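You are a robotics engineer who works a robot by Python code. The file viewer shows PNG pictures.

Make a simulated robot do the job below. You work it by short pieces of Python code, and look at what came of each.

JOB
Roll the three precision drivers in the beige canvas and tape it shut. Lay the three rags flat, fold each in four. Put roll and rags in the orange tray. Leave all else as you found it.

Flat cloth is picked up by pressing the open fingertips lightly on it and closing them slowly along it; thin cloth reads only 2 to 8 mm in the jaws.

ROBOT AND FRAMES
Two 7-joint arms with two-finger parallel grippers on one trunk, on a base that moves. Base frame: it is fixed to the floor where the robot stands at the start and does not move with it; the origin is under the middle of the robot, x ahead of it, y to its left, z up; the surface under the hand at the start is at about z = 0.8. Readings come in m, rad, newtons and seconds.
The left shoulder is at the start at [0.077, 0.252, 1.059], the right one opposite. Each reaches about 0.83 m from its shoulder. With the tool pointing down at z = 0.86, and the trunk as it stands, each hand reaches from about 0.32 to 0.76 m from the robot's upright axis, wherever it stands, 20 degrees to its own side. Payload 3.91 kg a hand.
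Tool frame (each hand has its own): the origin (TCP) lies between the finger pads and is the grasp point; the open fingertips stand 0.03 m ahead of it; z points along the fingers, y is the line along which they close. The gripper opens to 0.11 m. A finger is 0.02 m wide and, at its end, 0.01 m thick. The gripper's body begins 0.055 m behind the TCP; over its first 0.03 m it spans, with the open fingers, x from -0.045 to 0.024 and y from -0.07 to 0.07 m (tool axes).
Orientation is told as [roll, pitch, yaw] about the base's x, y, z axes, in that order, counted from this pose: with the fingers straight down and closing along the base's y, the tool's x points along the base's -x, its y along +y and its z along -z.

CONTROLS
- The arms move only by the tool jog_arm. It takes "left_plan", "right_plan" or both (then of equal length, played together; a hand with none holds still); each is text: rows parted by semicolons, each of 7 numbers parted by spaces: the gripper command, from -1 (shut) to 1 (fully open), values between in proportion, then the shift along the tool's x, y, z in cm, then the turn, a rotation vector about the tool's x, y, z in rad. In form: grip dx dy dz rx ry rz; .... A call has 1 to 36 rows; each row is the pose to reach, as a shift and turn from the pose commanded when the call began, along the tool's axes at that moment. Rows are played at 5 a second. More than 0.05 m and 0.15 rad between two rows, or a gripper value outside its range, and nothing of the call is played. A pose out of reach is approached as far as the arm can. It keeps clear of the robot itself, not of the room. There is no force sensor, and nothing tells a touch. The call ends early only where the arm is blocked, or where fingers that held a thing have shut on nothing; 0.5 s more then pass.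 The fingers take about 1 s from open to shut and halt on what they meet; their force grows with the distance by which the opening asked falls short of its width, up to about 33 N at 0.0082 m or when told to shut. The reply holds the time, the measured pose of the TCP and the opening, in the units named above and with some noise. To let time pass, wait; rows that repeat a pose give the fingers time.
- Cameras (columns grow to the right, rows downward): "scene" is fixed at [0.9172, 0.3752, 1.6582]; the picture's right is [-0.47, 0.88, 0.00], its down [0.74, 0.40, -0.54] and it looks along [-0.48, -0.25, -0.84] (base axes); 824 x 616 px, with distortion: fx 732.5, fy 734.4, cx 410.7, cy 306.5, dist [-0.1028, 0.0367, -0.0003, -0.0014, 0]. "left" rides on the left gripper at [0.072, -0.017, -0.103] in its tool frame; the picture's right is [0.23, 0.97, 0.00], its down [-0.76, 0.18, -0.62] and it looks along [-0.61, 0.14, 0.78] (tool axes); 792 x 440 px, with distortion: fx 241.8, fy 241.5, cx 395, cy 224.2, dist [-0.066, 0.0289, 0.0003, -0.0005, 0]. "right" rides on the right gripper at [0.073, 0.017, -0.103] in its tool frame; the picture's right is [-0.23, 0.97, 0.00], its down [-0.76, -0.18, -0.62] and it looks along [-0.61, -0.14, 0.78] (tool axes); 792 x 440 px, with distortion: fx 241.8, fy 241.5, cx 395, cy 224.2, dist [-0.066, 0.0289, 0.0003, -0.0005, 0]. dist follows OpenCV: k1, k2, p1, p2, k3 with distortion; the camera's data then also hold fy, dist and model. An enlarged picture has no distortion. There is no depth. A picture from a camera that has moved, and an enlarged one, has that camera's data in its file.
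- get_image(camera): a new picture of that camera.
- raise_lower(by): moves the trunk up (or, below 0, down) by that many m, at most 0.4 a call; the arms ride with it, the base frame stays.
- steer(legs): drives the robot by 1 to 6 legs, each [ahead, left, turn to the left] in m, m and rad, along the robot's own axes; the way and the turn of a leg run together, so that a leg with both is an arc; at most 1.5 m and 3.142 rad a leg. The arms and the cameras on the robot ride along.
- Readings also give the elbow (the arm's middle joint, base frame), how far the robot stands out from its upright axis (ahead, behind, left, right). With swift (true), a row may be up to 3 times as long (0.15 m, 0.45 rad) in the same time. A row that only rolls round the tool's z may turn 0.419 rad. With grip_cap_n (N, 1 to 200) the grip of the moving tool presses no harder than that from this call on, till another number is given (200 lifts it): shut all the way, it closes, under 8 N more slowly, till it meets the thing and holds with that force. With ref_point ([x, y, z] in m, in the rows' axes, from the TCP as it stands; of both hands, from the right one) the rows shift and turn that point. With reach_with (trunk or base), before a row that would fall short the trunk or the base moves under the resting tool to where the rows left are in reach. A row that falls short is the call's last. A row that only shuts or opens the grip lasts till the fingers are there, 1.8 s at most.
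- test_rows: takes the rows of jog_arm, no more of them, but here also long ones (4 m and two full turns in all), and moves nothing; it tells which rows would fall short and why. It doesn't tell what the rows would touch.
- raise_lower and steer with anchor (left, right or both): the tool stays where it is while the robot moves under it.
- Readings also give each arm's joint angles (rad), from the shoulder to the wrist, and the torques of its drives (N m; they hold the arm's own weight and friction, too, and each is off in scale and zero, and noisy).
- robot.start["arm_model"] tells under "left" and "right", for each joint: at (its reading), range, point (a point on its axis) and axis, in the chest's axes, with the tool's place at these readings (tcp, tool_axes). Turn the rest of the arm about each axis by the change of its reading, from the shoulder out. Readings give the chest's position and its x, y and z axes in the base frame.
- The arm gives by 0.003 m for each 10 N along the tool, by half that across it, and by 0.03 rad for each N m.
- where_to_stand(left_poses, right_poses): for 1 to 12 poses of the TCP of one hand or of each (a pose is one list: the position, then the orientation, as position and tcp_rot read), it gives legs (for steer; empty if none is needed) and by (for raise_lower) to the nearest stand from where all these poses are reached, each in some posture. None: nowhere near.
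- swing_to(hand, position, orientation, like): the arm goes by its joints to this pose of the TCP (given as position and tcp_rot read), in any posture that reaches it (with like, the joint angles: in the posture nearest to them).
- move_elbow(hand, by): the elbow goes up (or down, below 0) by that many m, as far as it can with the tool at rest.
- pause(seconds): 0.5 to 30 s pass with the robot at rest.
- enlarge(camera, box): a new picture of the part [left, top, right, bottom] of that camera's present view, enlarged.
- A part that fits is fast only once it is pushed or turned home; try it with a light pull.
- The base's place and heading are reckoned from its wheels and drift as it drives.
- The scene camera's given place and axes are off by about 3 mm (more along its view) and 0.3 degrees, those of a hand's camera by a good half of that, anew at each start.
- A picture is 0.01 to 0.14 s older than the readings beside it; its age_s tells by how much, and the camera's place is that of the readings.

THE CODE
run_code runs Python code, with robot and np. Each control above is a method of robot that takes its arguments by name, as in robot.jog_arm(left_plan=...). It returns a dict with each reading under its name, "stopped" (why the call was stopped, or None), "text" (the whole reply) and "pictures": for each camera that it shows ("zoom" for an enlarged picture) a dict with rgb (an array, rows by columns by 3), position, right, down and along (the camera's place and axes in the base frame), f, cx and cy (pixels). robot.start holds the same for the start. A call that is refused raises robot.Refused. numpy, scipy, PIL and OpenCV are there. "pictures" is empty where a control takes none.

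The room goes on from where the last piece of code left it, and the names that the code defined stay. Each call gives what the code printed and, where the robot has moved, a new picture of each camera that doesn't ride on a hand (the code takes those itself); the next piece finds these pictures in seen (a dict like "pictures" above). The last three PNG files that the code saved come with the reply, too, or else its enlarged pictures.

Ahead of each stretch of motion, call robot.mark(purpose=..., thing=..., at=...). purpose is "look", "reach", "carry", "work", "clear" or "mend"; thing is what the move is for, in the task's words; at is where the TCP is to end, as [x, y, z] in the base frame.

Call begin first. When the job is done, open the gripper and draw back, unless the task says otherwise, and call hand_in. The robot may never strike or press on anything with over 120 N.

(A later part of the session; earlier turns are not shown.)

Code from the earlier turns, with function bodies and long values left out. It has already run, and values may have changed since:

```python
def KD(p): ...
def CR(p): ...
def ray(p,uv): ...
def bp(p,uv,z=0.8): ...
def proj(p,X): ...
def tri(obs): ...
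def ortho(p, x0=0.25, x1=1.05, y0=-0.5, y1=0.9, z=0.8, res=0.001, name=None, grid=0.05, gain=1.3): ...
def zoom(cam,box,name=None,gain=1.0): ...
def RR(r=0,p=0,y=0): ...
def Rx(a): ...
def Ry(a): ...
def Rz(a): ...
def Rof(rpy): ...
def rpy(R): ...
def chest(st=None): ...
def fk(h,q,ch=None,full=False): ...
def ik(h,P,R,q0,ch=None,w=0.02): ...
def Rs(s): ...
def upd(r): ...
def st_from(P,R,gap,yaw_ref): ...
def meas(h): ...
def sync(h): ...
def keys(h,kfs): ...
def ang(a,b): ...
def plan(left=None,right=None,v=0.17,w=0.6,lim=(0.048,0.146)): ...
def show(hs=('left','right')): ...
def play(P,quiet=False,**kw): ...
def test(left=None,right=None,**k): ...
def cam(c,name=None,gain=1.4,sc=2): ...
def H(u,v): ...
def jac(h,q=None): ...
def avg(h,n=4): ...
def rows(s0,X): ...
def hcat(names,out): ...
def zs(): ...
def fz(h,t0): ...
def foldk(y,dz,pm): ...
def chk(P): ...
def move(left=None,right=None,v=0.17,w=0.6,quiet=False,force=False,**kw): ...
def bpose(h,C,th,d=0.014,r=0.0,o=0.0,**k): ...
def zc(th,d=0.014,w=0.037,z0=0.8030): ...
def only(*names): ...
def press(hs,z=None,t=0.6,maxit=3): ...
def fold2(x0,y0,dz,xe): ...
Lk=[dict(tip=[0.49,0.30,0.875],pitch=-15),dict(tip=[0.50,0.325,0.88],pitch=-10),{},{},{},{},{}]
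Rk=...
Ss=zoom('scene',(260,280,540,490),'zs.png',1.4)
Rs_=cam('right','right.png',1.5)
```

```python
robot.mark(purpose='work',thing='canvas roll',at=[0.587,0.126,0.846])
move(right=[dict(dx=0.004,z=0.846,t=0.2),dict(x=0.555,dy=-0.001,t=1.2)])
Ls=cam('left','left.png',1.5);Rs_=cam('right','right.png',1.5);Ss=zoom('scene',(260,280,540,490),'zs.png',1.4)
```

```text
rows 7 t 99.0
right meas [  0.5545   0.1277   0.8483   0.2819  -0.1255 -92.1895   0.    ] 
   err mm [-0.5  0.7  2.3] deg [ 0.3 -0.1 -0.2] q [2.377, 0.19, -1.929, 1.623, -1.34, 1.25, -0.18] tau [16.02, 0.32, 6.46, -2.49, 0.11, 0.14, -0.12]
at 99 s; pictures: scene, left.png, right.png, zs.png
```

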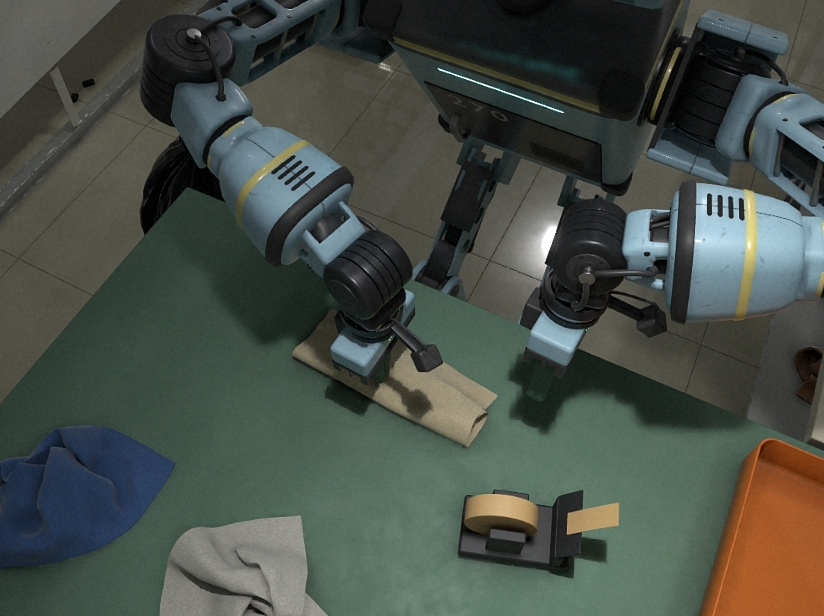

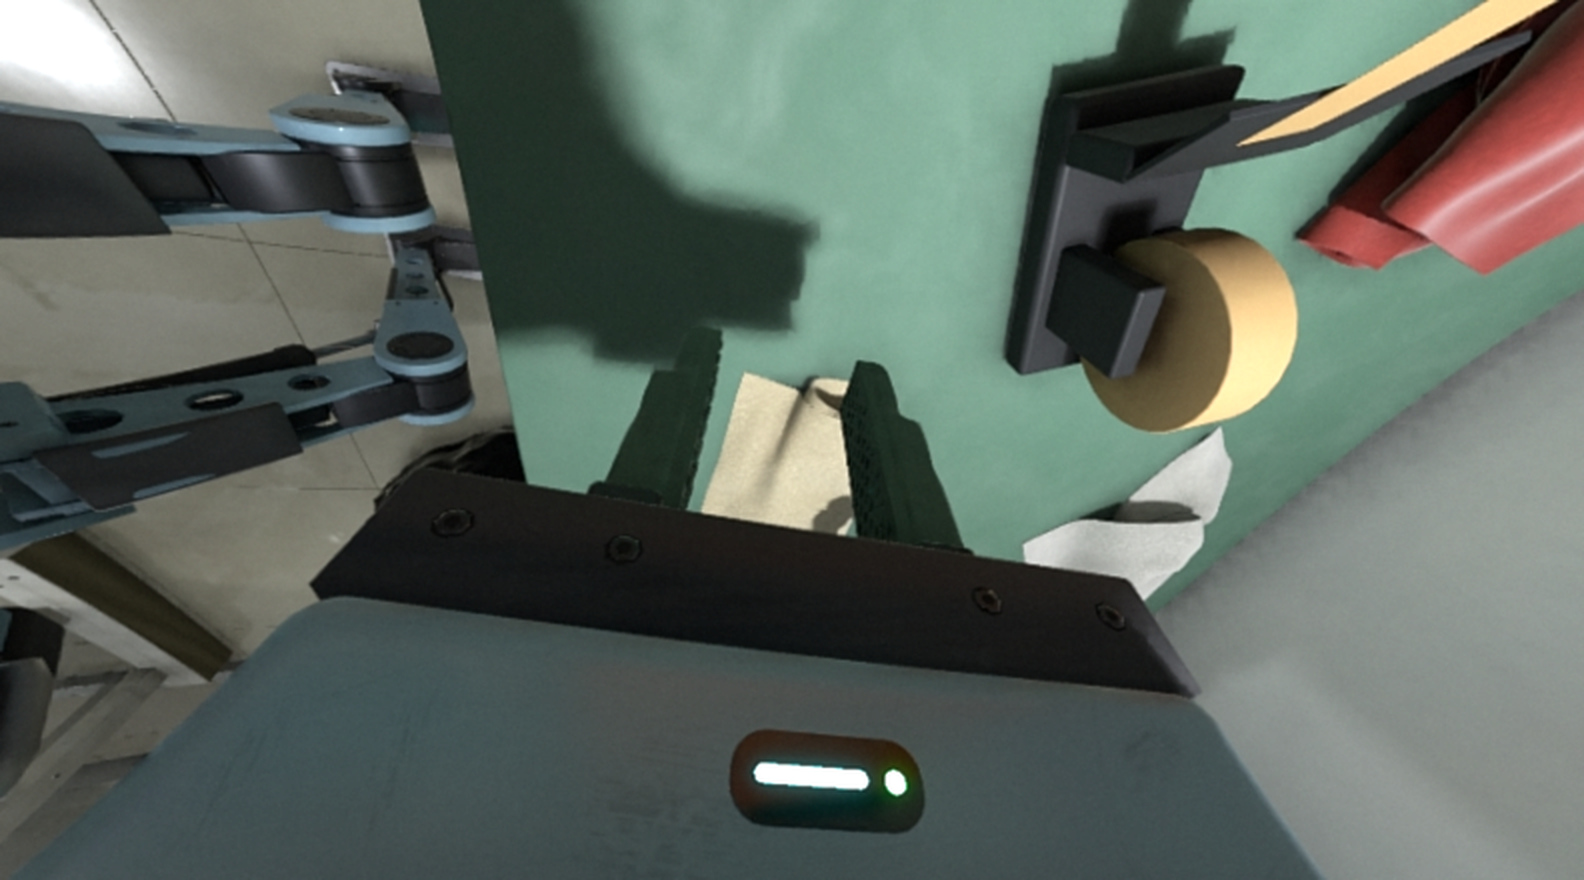

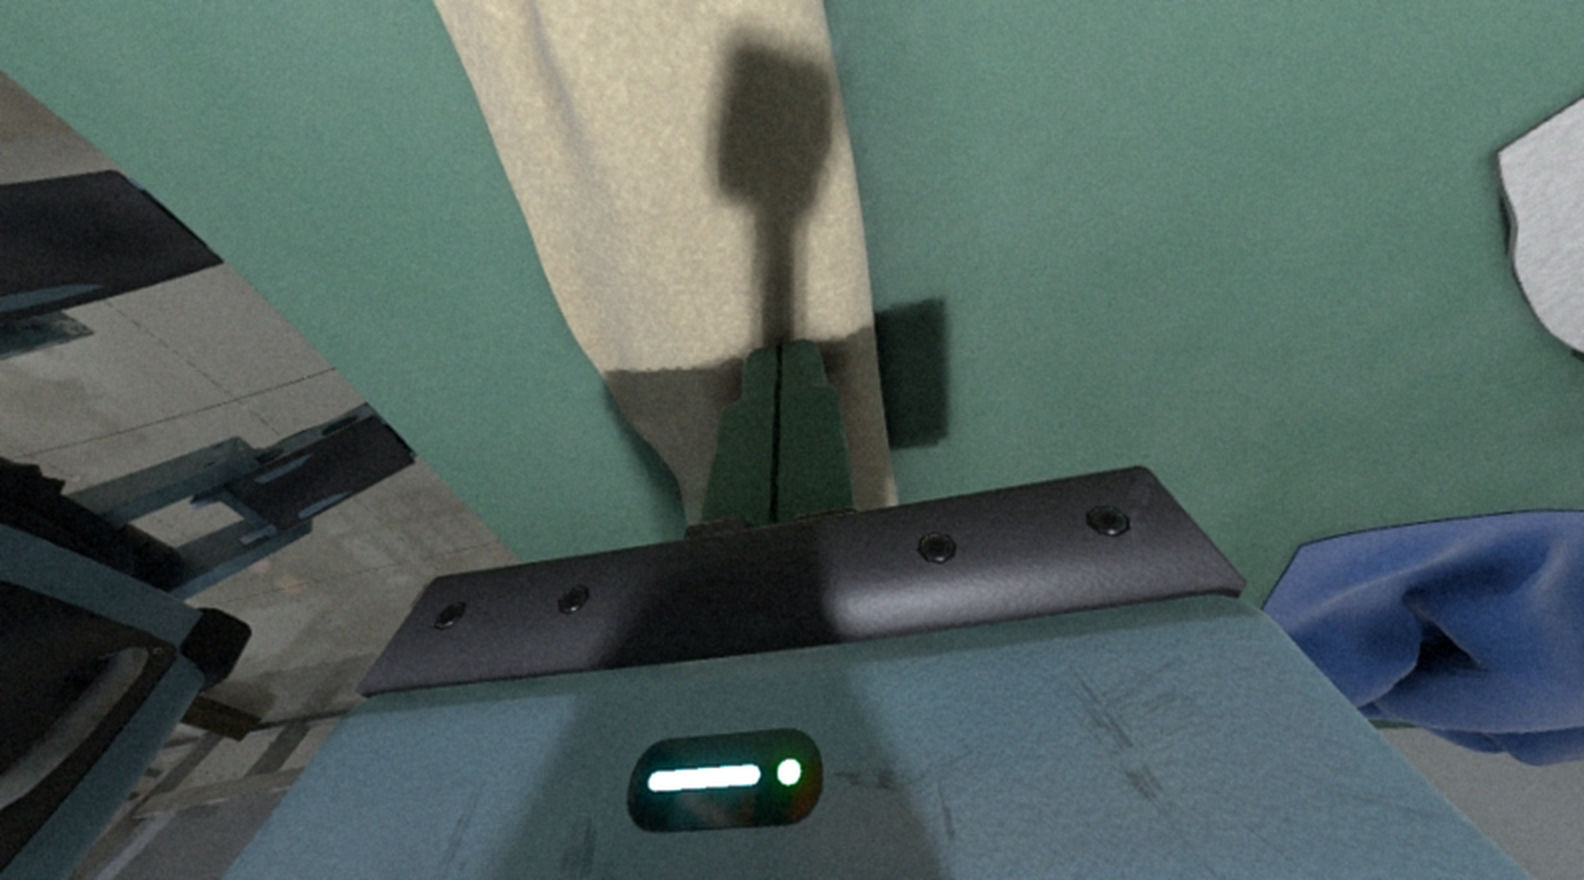

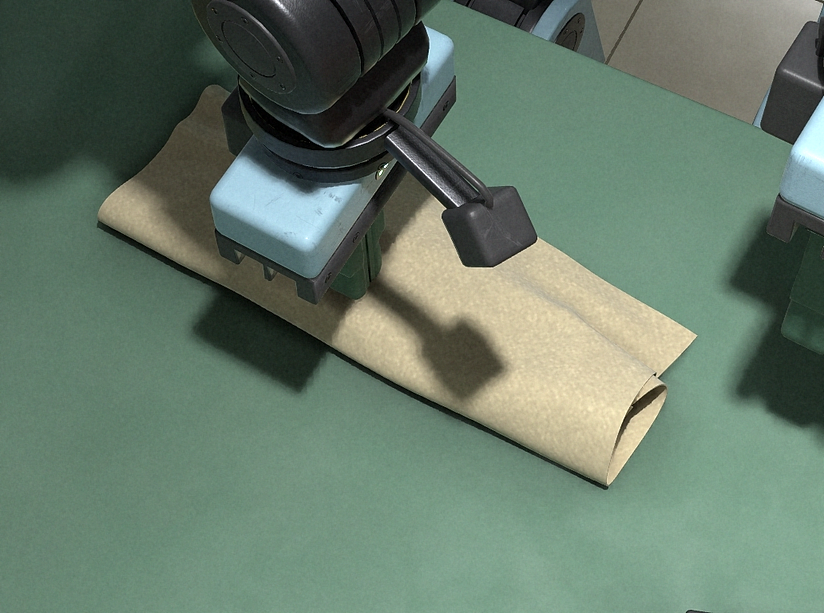

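```python
move(right=[dict(x=0.588,dy=-0.001,t=1.0),dict(dz=0.012,dx=-0.002,t=0.4),dict(x=0.556,dy=0.004,t=0.6)])
Ls=cam('left');Rs_=cam('right','right.png',1.5);Ss=zoom('scene',(260,280,540,490),'zs.png',1.4)
ortho(Rs_,0.48,0.66,-0.01,0.30,z=0.812,res=0.0004,name='o2.png',grid=0.02,gain=1.3)
ortho(Ss,0.48,0.66,-0.01,0.30,z=0.812,res=0.0004,name='o1.png',grid=0.02,gain=1.4);hcat(['o1.png','o2.png'],'o3.png');only('zs.png','right.png')
```

```text
rows 10 t 101.4
right meas [  0.5558   0.1303   0.8583   0.2799  -0.1824 -92.1325   0.    ] 
   err mm [-0.2  0.3  0.3] deg [ 0.3 -0.2 -0.1] q [2.402, 0.183, -1.929, 1.614, -1.314, 1.255, -0.188] tau [17.42, 0.5, 7.9, -2.99, 0.23, 0.13, -0.14]
at 101 s; pictures: scene, o3.png, v_zs.png, v_right.png
```

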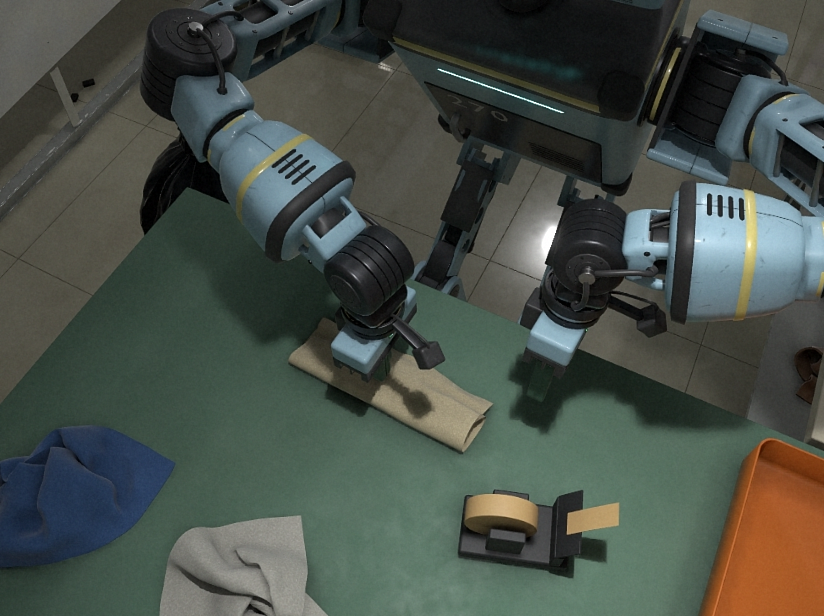

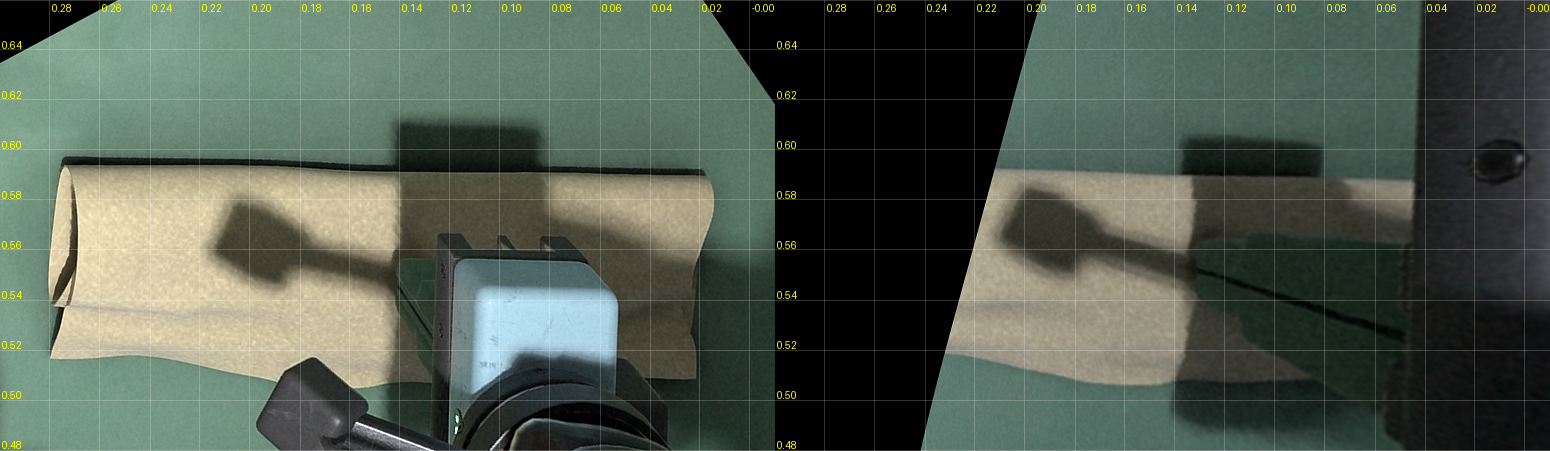

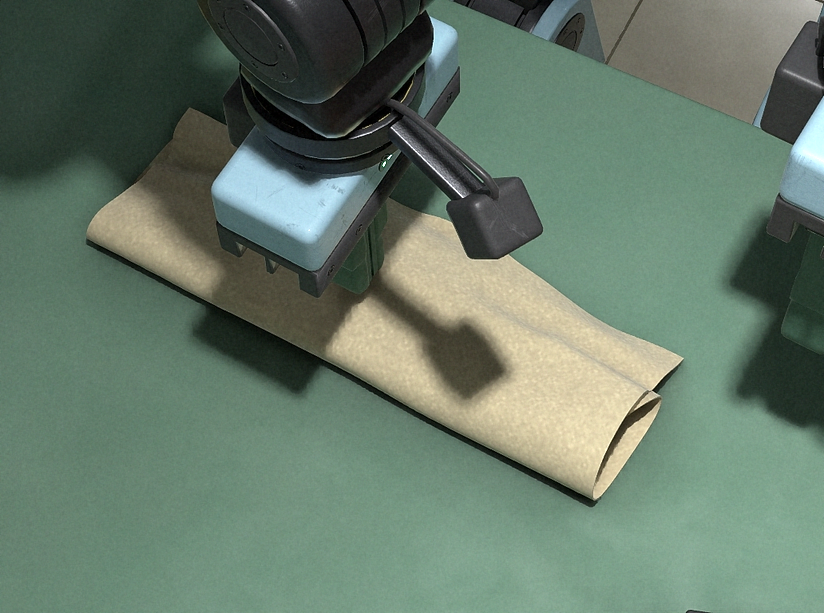

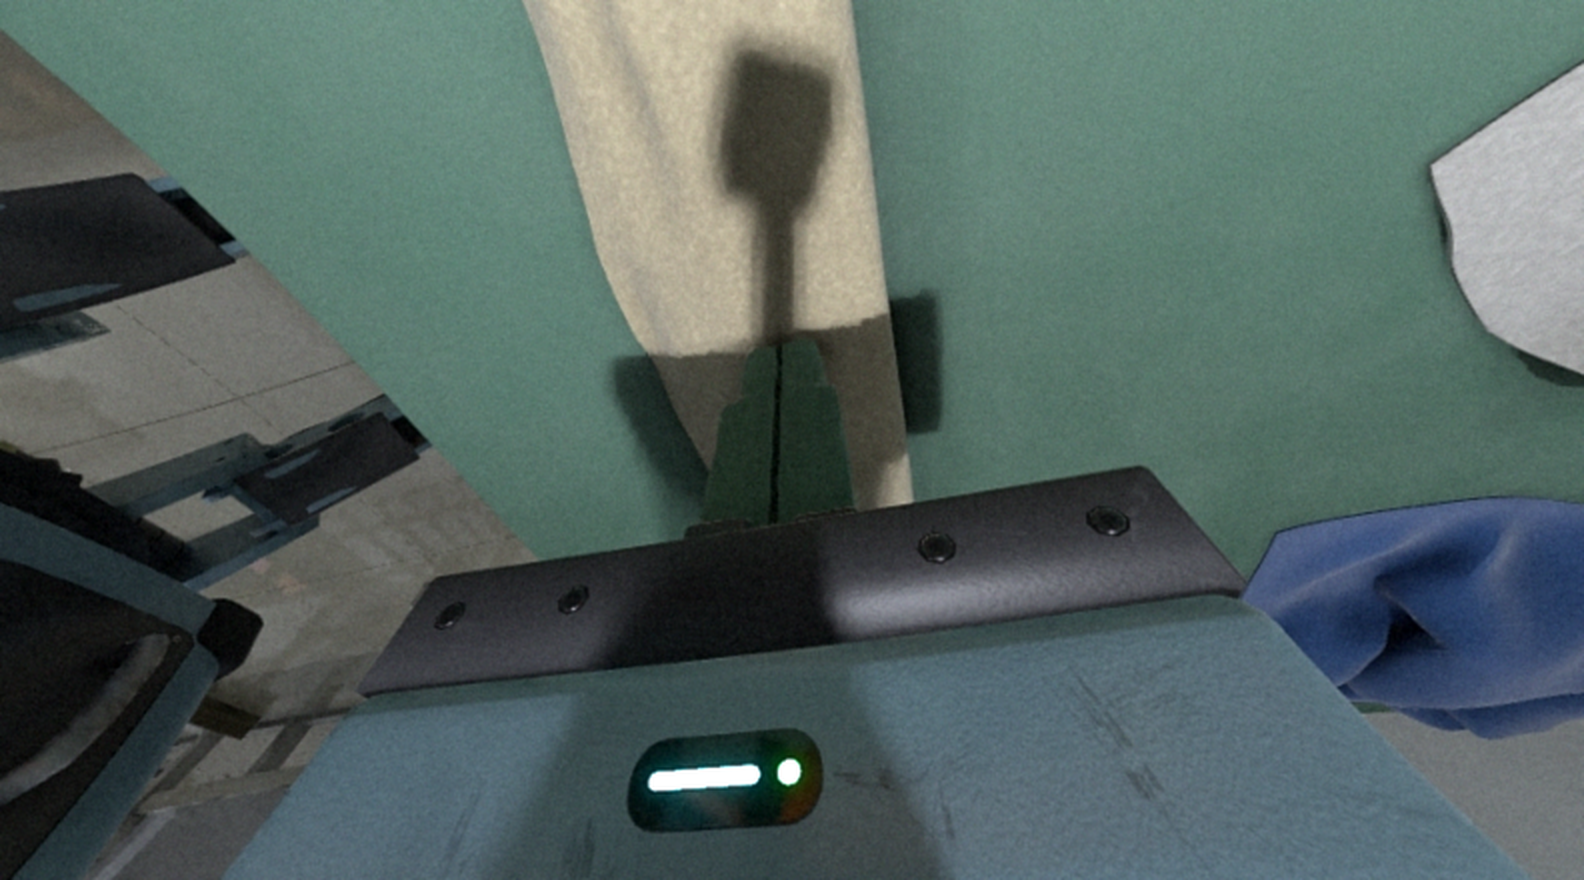

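```python
robot.mark(purpose='work',thing='canvas roll',at=[0.62,0.126,0.846])
move(right=[dict(x=0.545,y=0.129,z=0.853,t=0.4),dict(z=0.846,t=0.4),dict(x=0.618,y=0.127,t=2.0)])
Rs_=cam('right','right.png',1.5)
move(right=[dict(dz=0.012,dx=-0.002,t=0.4),dict(x=0.584,y=0.129,t=0.6)],quiet=True)
Ls=cam('left');Rs_=cam('right','right2.png',1.5);Ss=zoom('scene',(240,300,520,510),'zs.png',1.4)
ortho(Rs_,0.50,0.68,-0.01,0.30,z=0.815,res=0.0004,name='o2.png',grid=0.02,gain=1.3)
ortho(Ss,0.50,0.68,-0.01,0.30,z=0.815,res=0.0004,name='o1.png',grid=0.02,gain=1.4);hcat(['o1.png','o2.png'],'o3.png');only('zs.png','right.png')
```

```text
rows 14 t 104.6
right meas [  0.6176   0.1273   0.8484   0.282   -0.1252 -92.1322   0.    ] 
   err mm [-0.4  0.3  2.4] deg [ 0.3 -0.1 -0.1] q [2.325, 0.129, -1.916, 1.339, -1.307, 1.304, -0.391] tau [17.29, 0.34, 6.15, -2.59, 0.04, 0.16, -0.11]
at 106 s; pictures: scene, o3.png, v_zs.png, v_right.png
```

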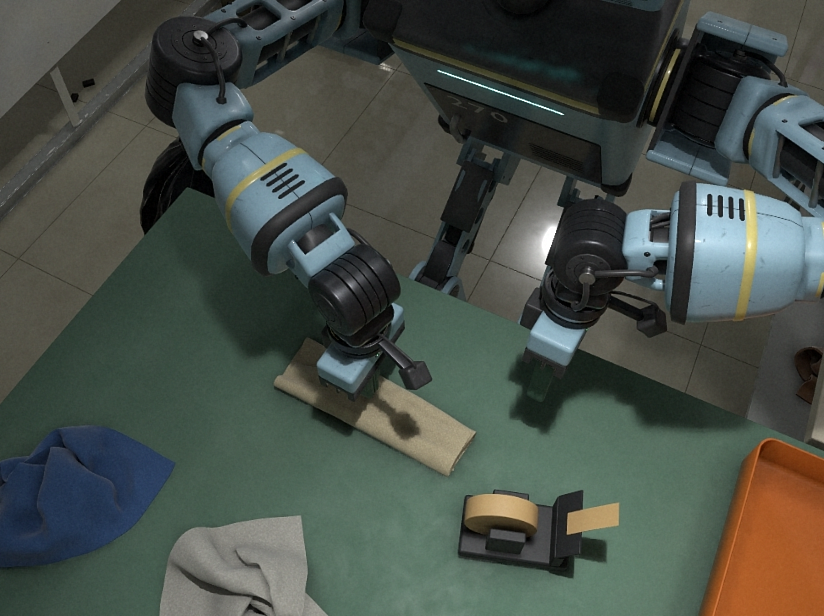

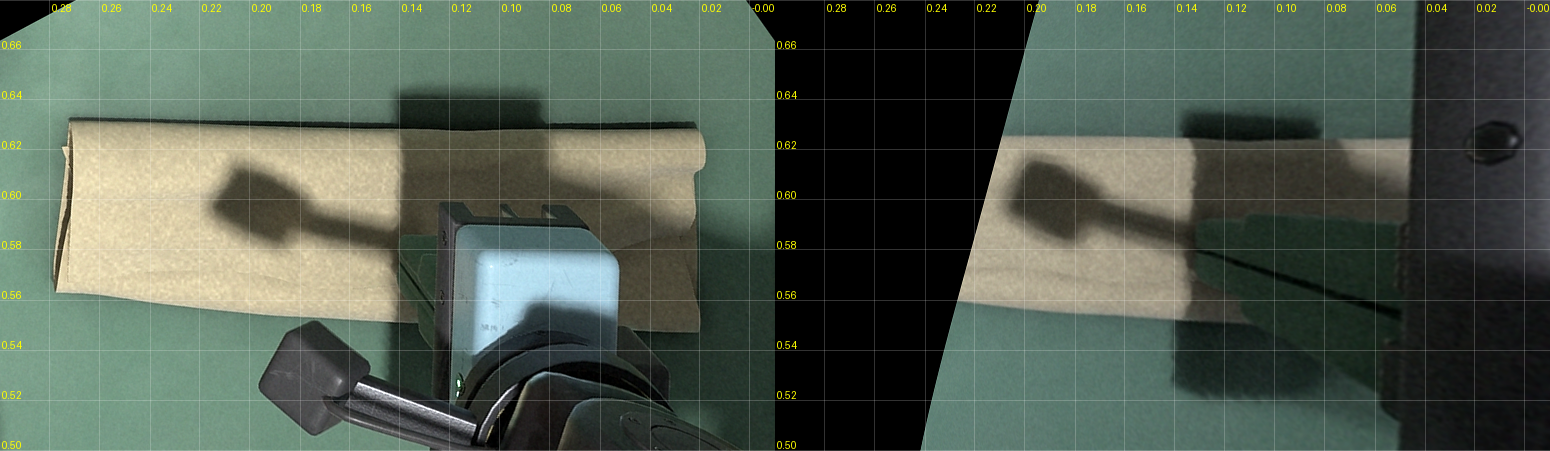

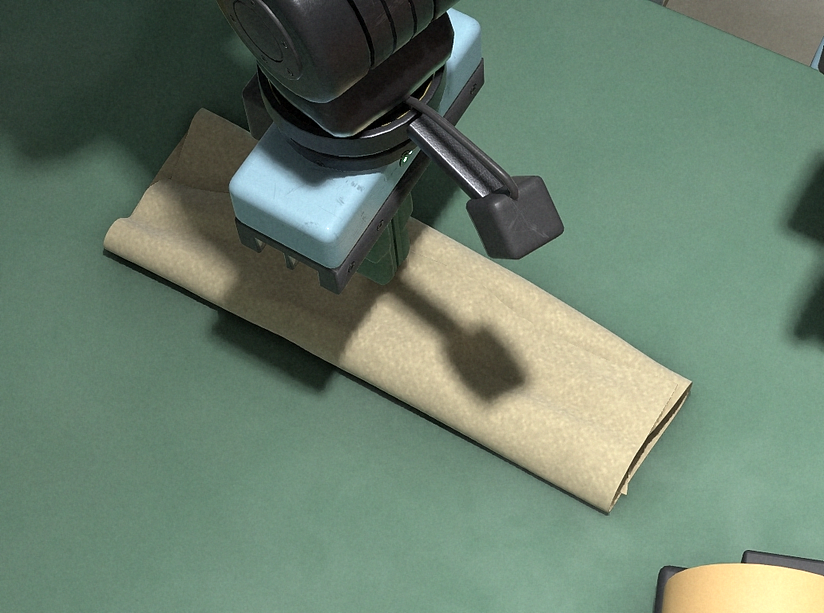

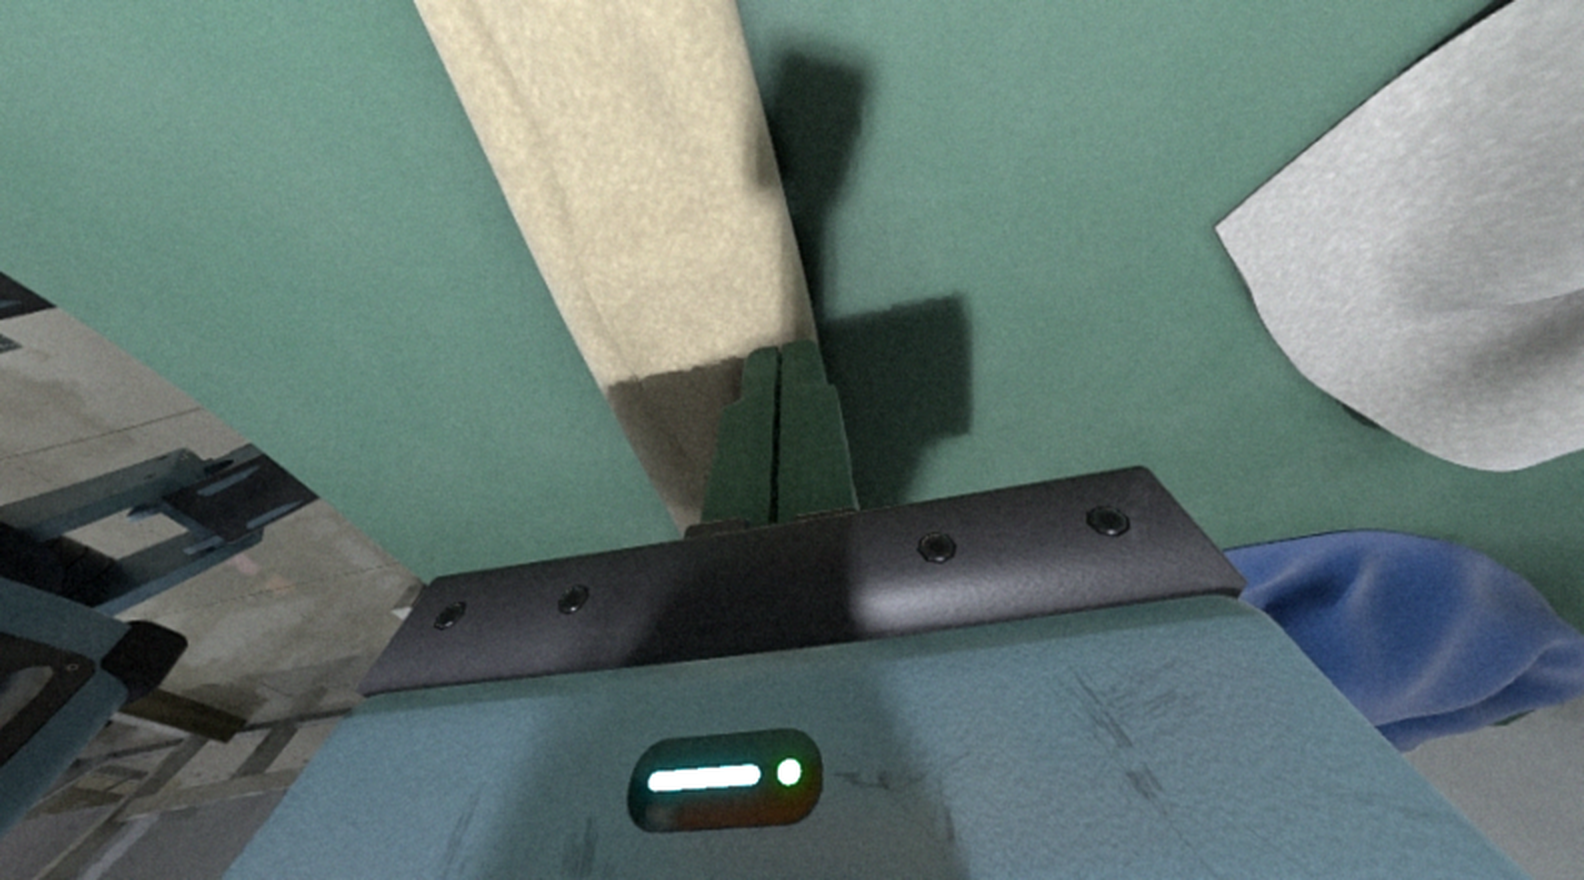

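```python
zoom('scene',(415,405,505,485),'z1.png',1.5);zoom('left',(380,165,480,265),'z2.png',1.3);zoom('right',(240,0,480,240),'z3.png',1.3)
```

```text
at 106 s; pictures: z1.png, z2.png, z3.png
```

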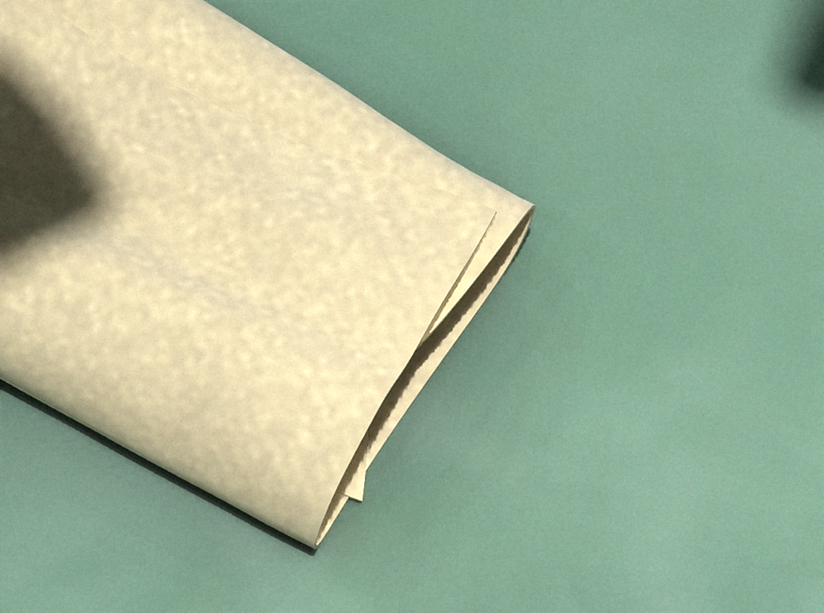

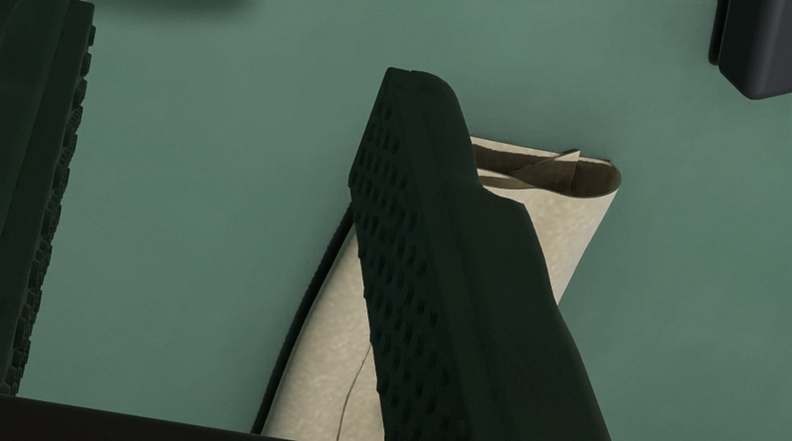

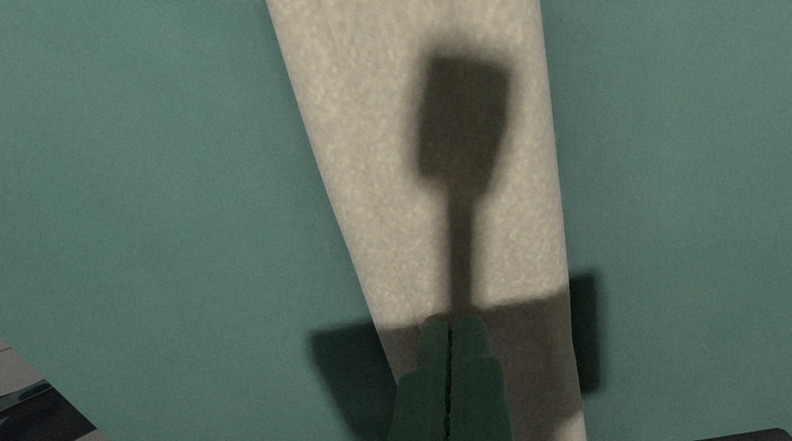

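```python
robot.mark(purpose='mend',thing='outer flap of the canvas roll',at=[0.579,0.118,0.848])
move(right=[dict(tip=[0.581,0.122,0.84],yaw=-45,g=0.025),dict(tip=[0.579,0.118,0.828],yaw=0,g=0.034)])
Rs_=cam('right','right.png',1.5)
ortho(Rs_,0.52,0.66,0.0,0.26,z=0.818,res=0.0003,name='o2.png',grid=0.01,gain=1.4)
```

```text
rows 14 t 109.1
right meas [0.5789 0.119  0.8589 0.2865 0.1146 0.     0.0331] 
   err mm [-0.1  1.   0.9] deg [ 0.3  0.1 -0. ] q [2.309, 0.22, -1.827, 1.541, -1.389, 1.356, -1.861] tau [18.04, -0.04, 8.16, -2.41, 0.24, 0.15, -0.11]
at 109 s; pictures: scene, right.png, o2.png
```

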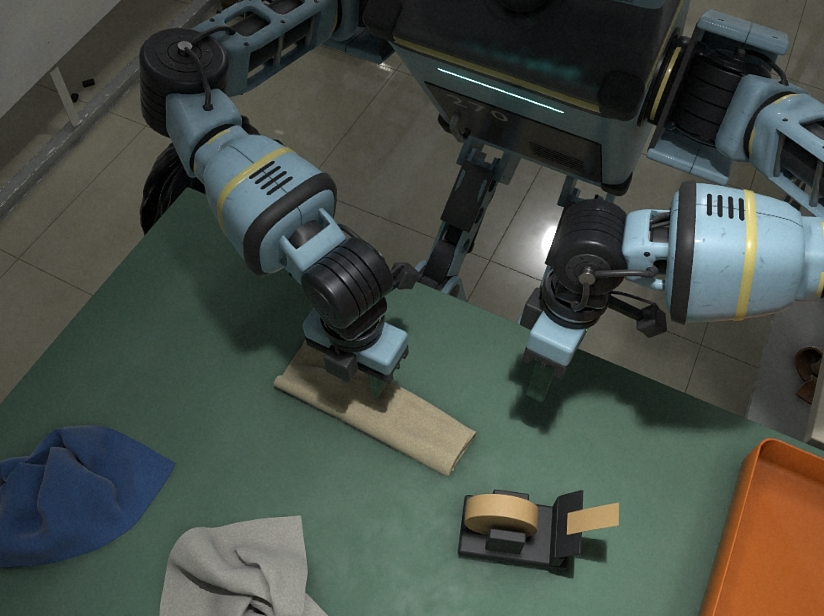

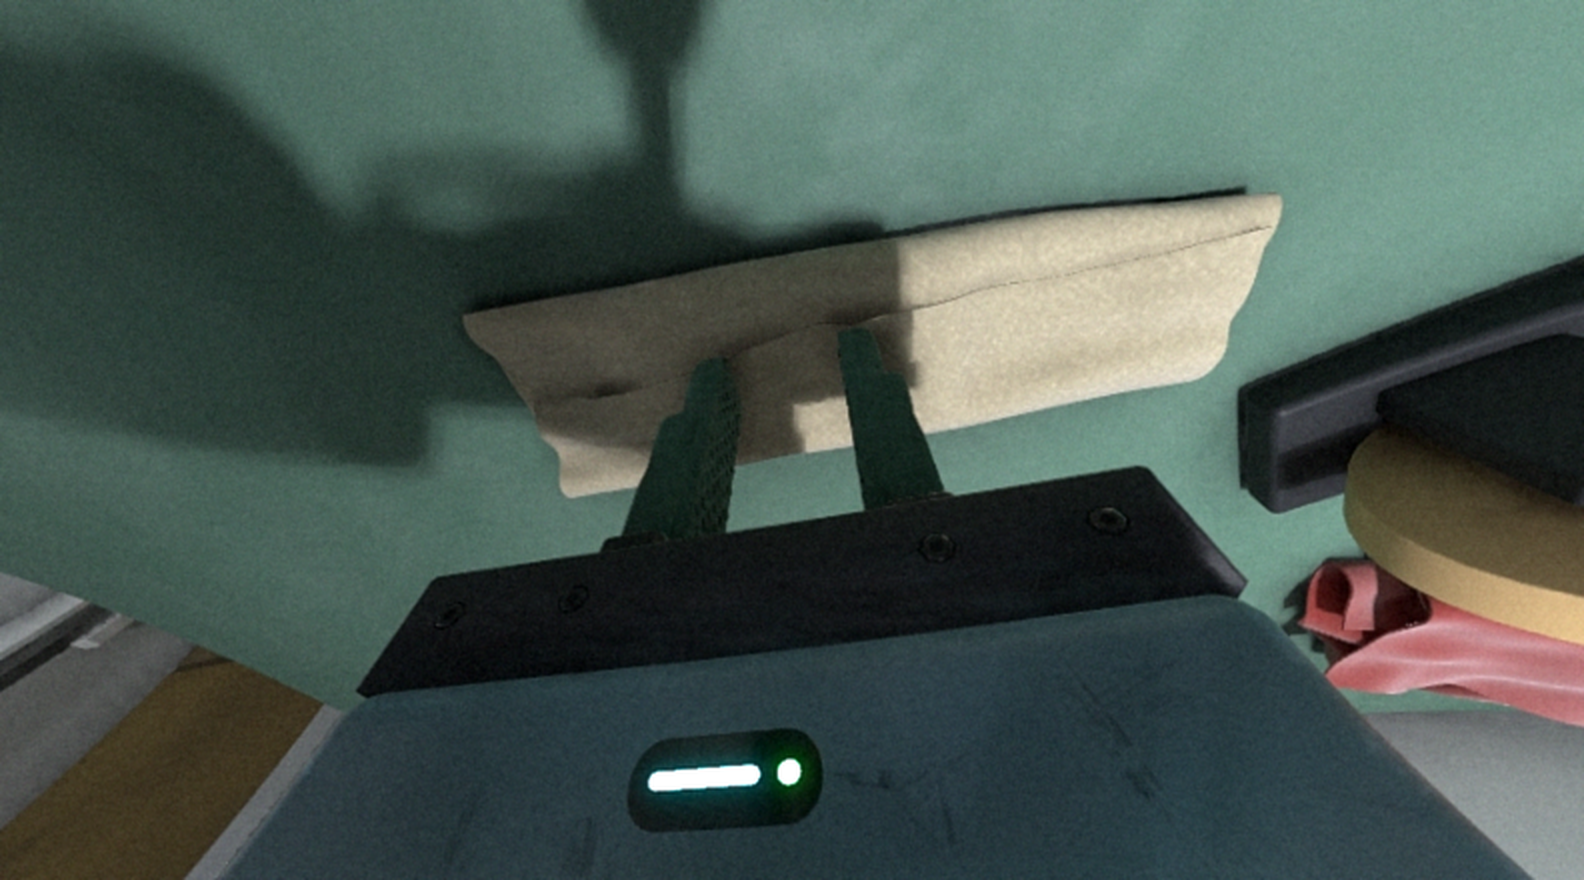

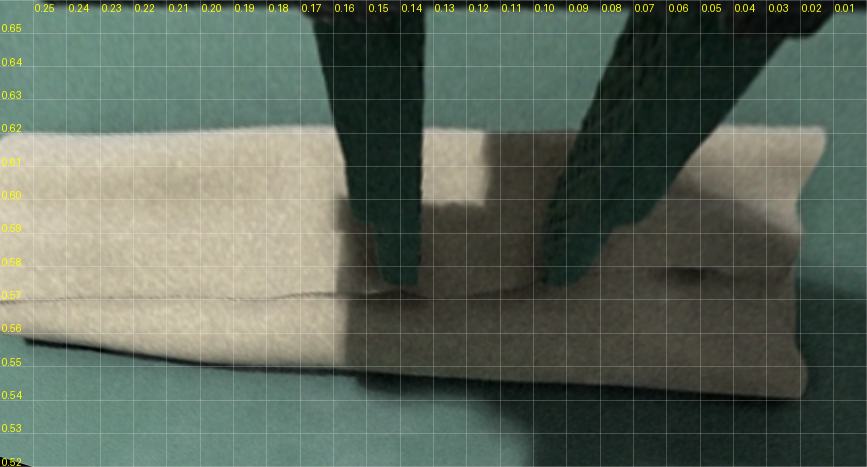

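```python
move(right=[dict(p=[0.586,0.118,0.8468],t=0.6)])
move(right=[dict(g=0.013,t=1.0),dict(g=0,t=0.4)])
Rs_=cam('right','right.png',1.8);zoom('right',(300,110,500,240),'z1.png',2.5)
```

```text
rows 3 t 110.0
right meas [ 0.586   0.1182  0.8482  0.2867  0.114  -0.1146  0.0331] 
   err mm [-0.   0.2  1.4] deg [ 0.3  0.1 -0.1] q [2.288, 0.209, -1.836, 1.506, -1.401, 1.346, -1.88] tau [17.05, -0.34, 6.88, -2.11, 0.19, 0.04, -0.14]
rows 7 t 112.4
right meas [ 0.5858  0.1186  0.8482 -0.1146 -0.0573 -0.      0.0065] 
   err mm [-0.2  0.6  1.4] deg [-0.1 -0.1 -0. ] q [2.29, 0.206, -1.838, 1.506, -1.403, 1.349, -1.88] tau [17.37, 1.12, 7.03, -2.1, 0.06, 0.15, -0.1]
at 112 s; pictures: scene, right.png, z1.png
```

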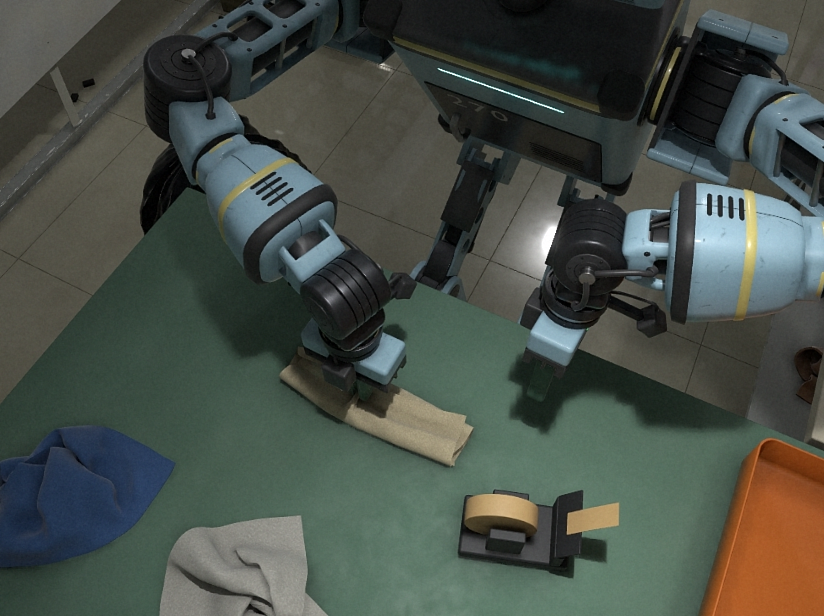

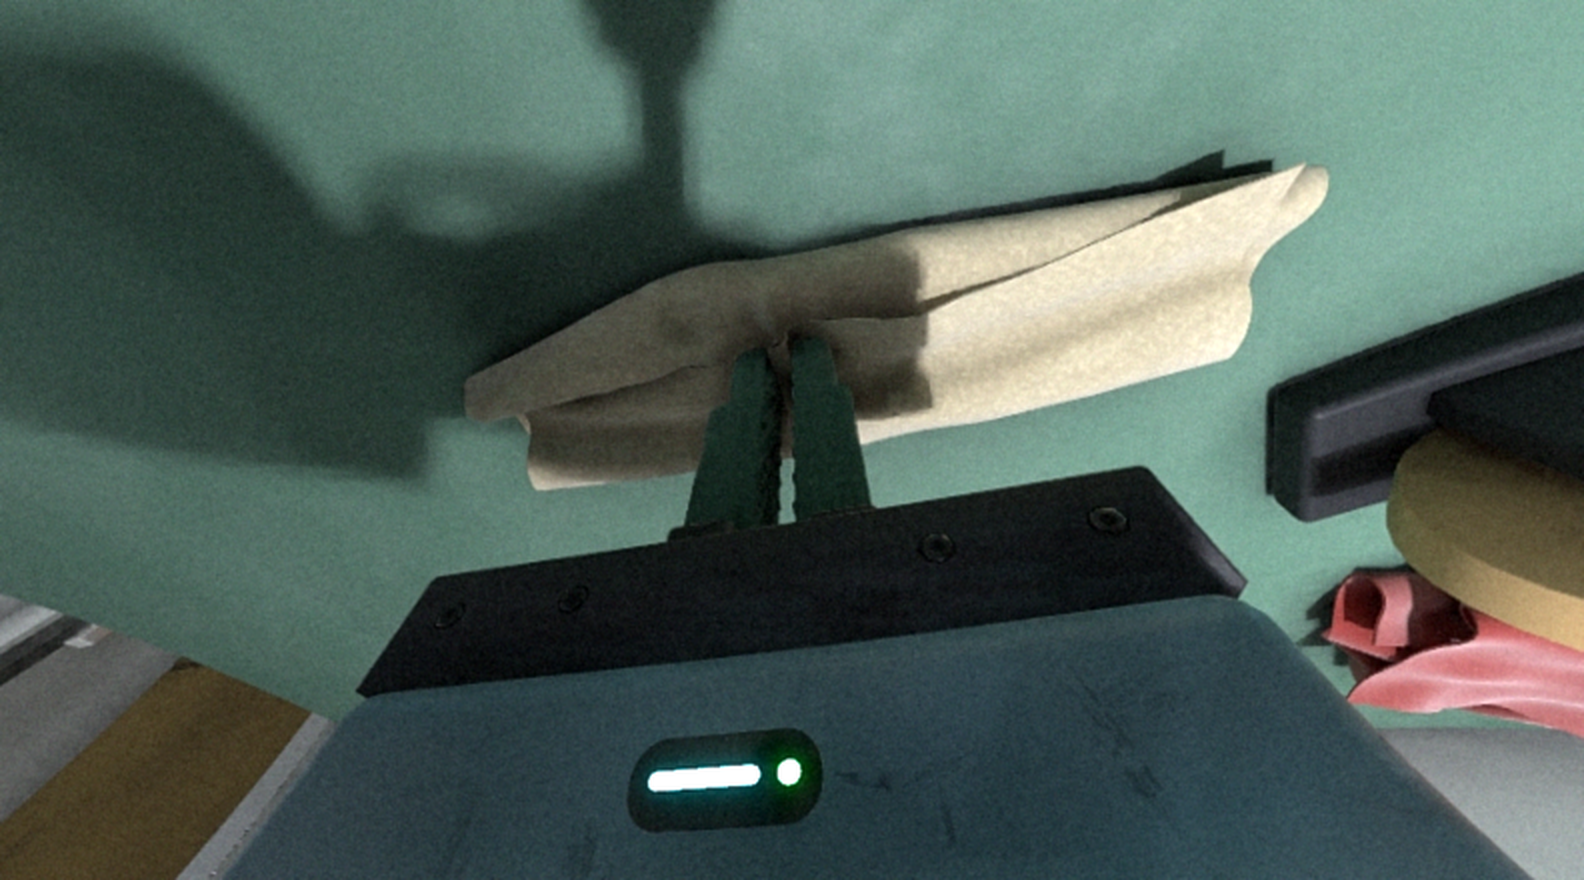

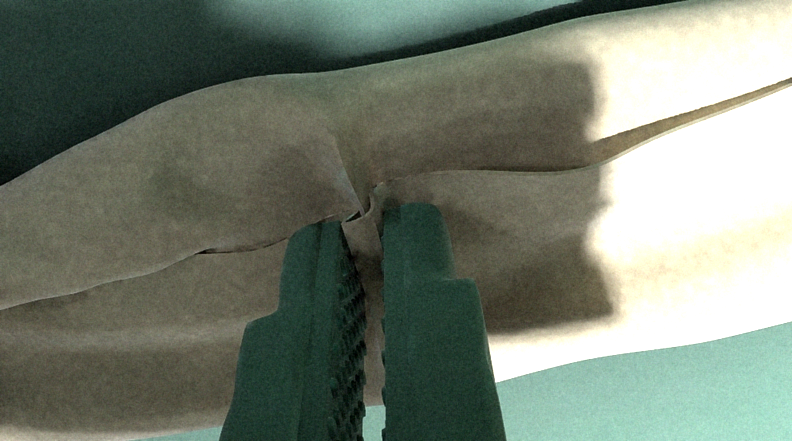

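```python
move(right=[dict(g=0.016,dz=0.002,t=0.4),dict(p=[0.572,0.118,0.868],g=0.018,t=0.6)])
Rs_=cam('right','right.png',1.8);zoom('right',(300,90,560,240),'z1.png',2.0);Ss=zoom('scene',(260,330,500,510),'zs.png',1.4)
```

```text
rows 5 t 113.9
right meas [ 0.5717  0.1183  0.868   0.     -0.0573  0.      0.0168] 
   err mm [-0.3  0.3  0. ] deg [ 0.  -0.1 -0. ] q [2.325, 0.227, -1.815, 1.573, -1.386, 1.374, -1.836] tau [17.9, 0.13, 8.16, -2.13, 0.16, 0.05, -0.06]
at 114 s; pictures: scene, right.png, z1.png, zs.png
```

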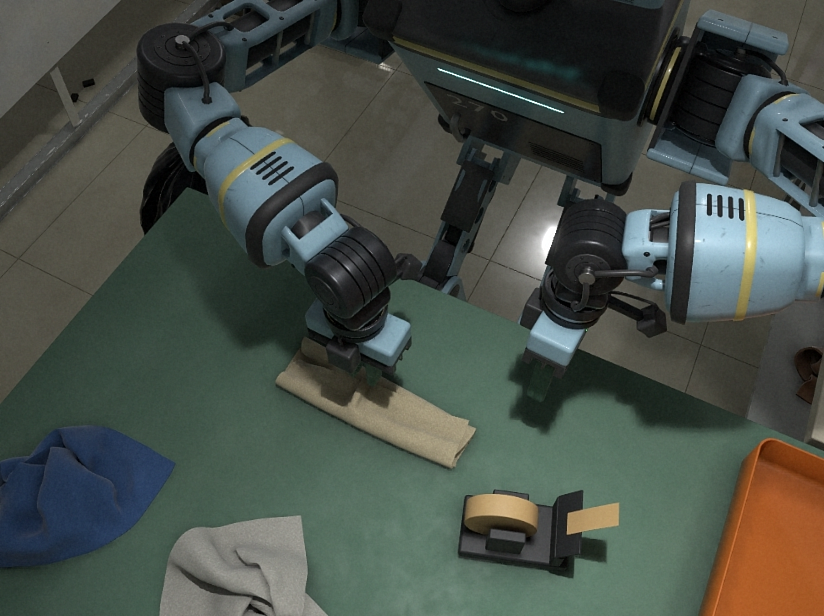

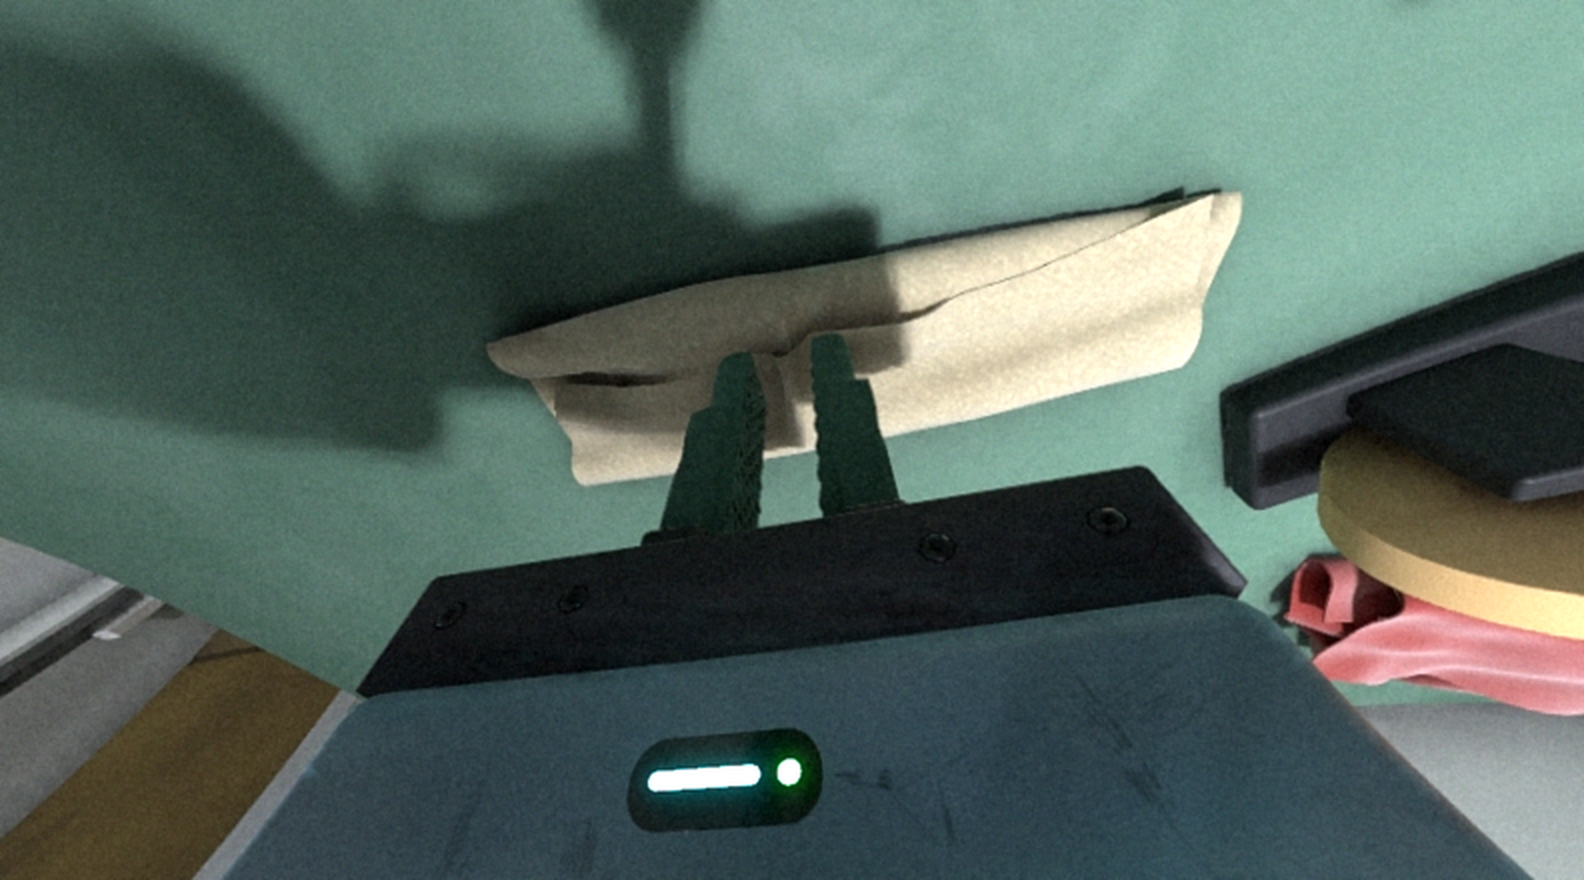

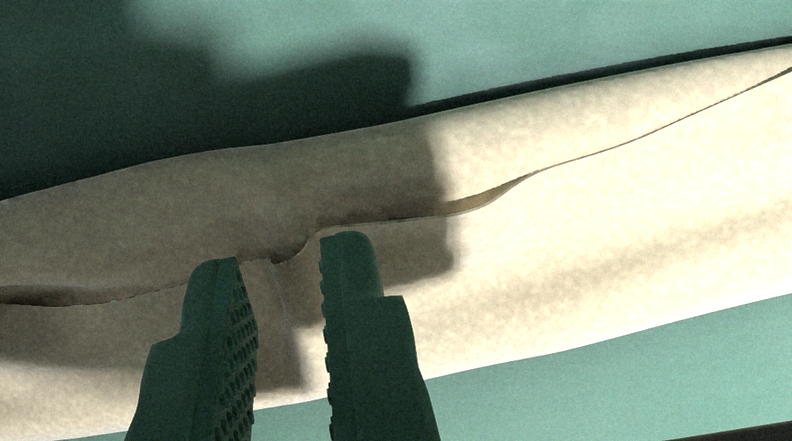

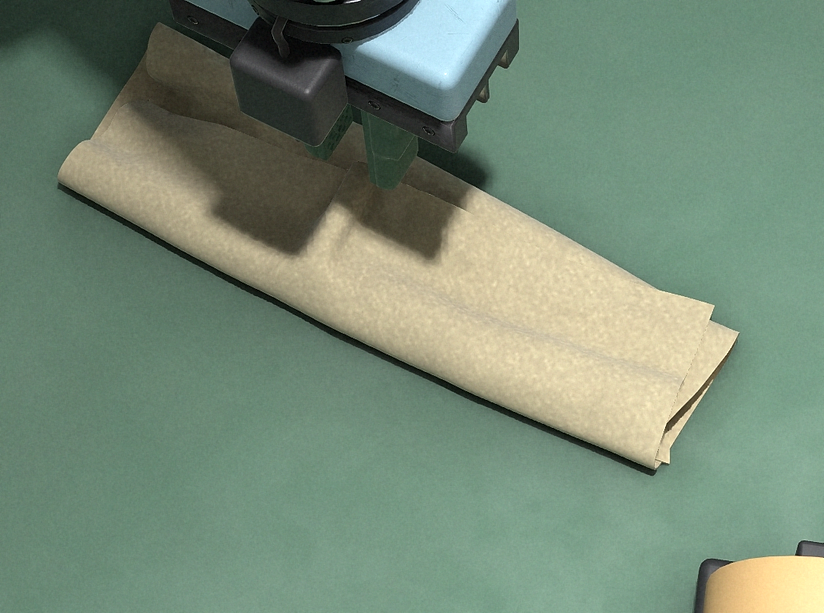

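```python
Zq=zoom('right',(400,100,560,200))
ortho(Zq,0.53,0.63,0.11,0.26,z=0.820,res=0.00015,name='o2.png',grid=0.01,gain=1.3)
ortho(Ss,0.52,0.64,0.0,0.28,z=0.820,res=0.00025,name='o1.png',grid=0.01,gain=1.4)
Ls=cam('left','left.png',1.4)
```

```text
at 114 s; pictures: o2.png, o1.png, left.png
```

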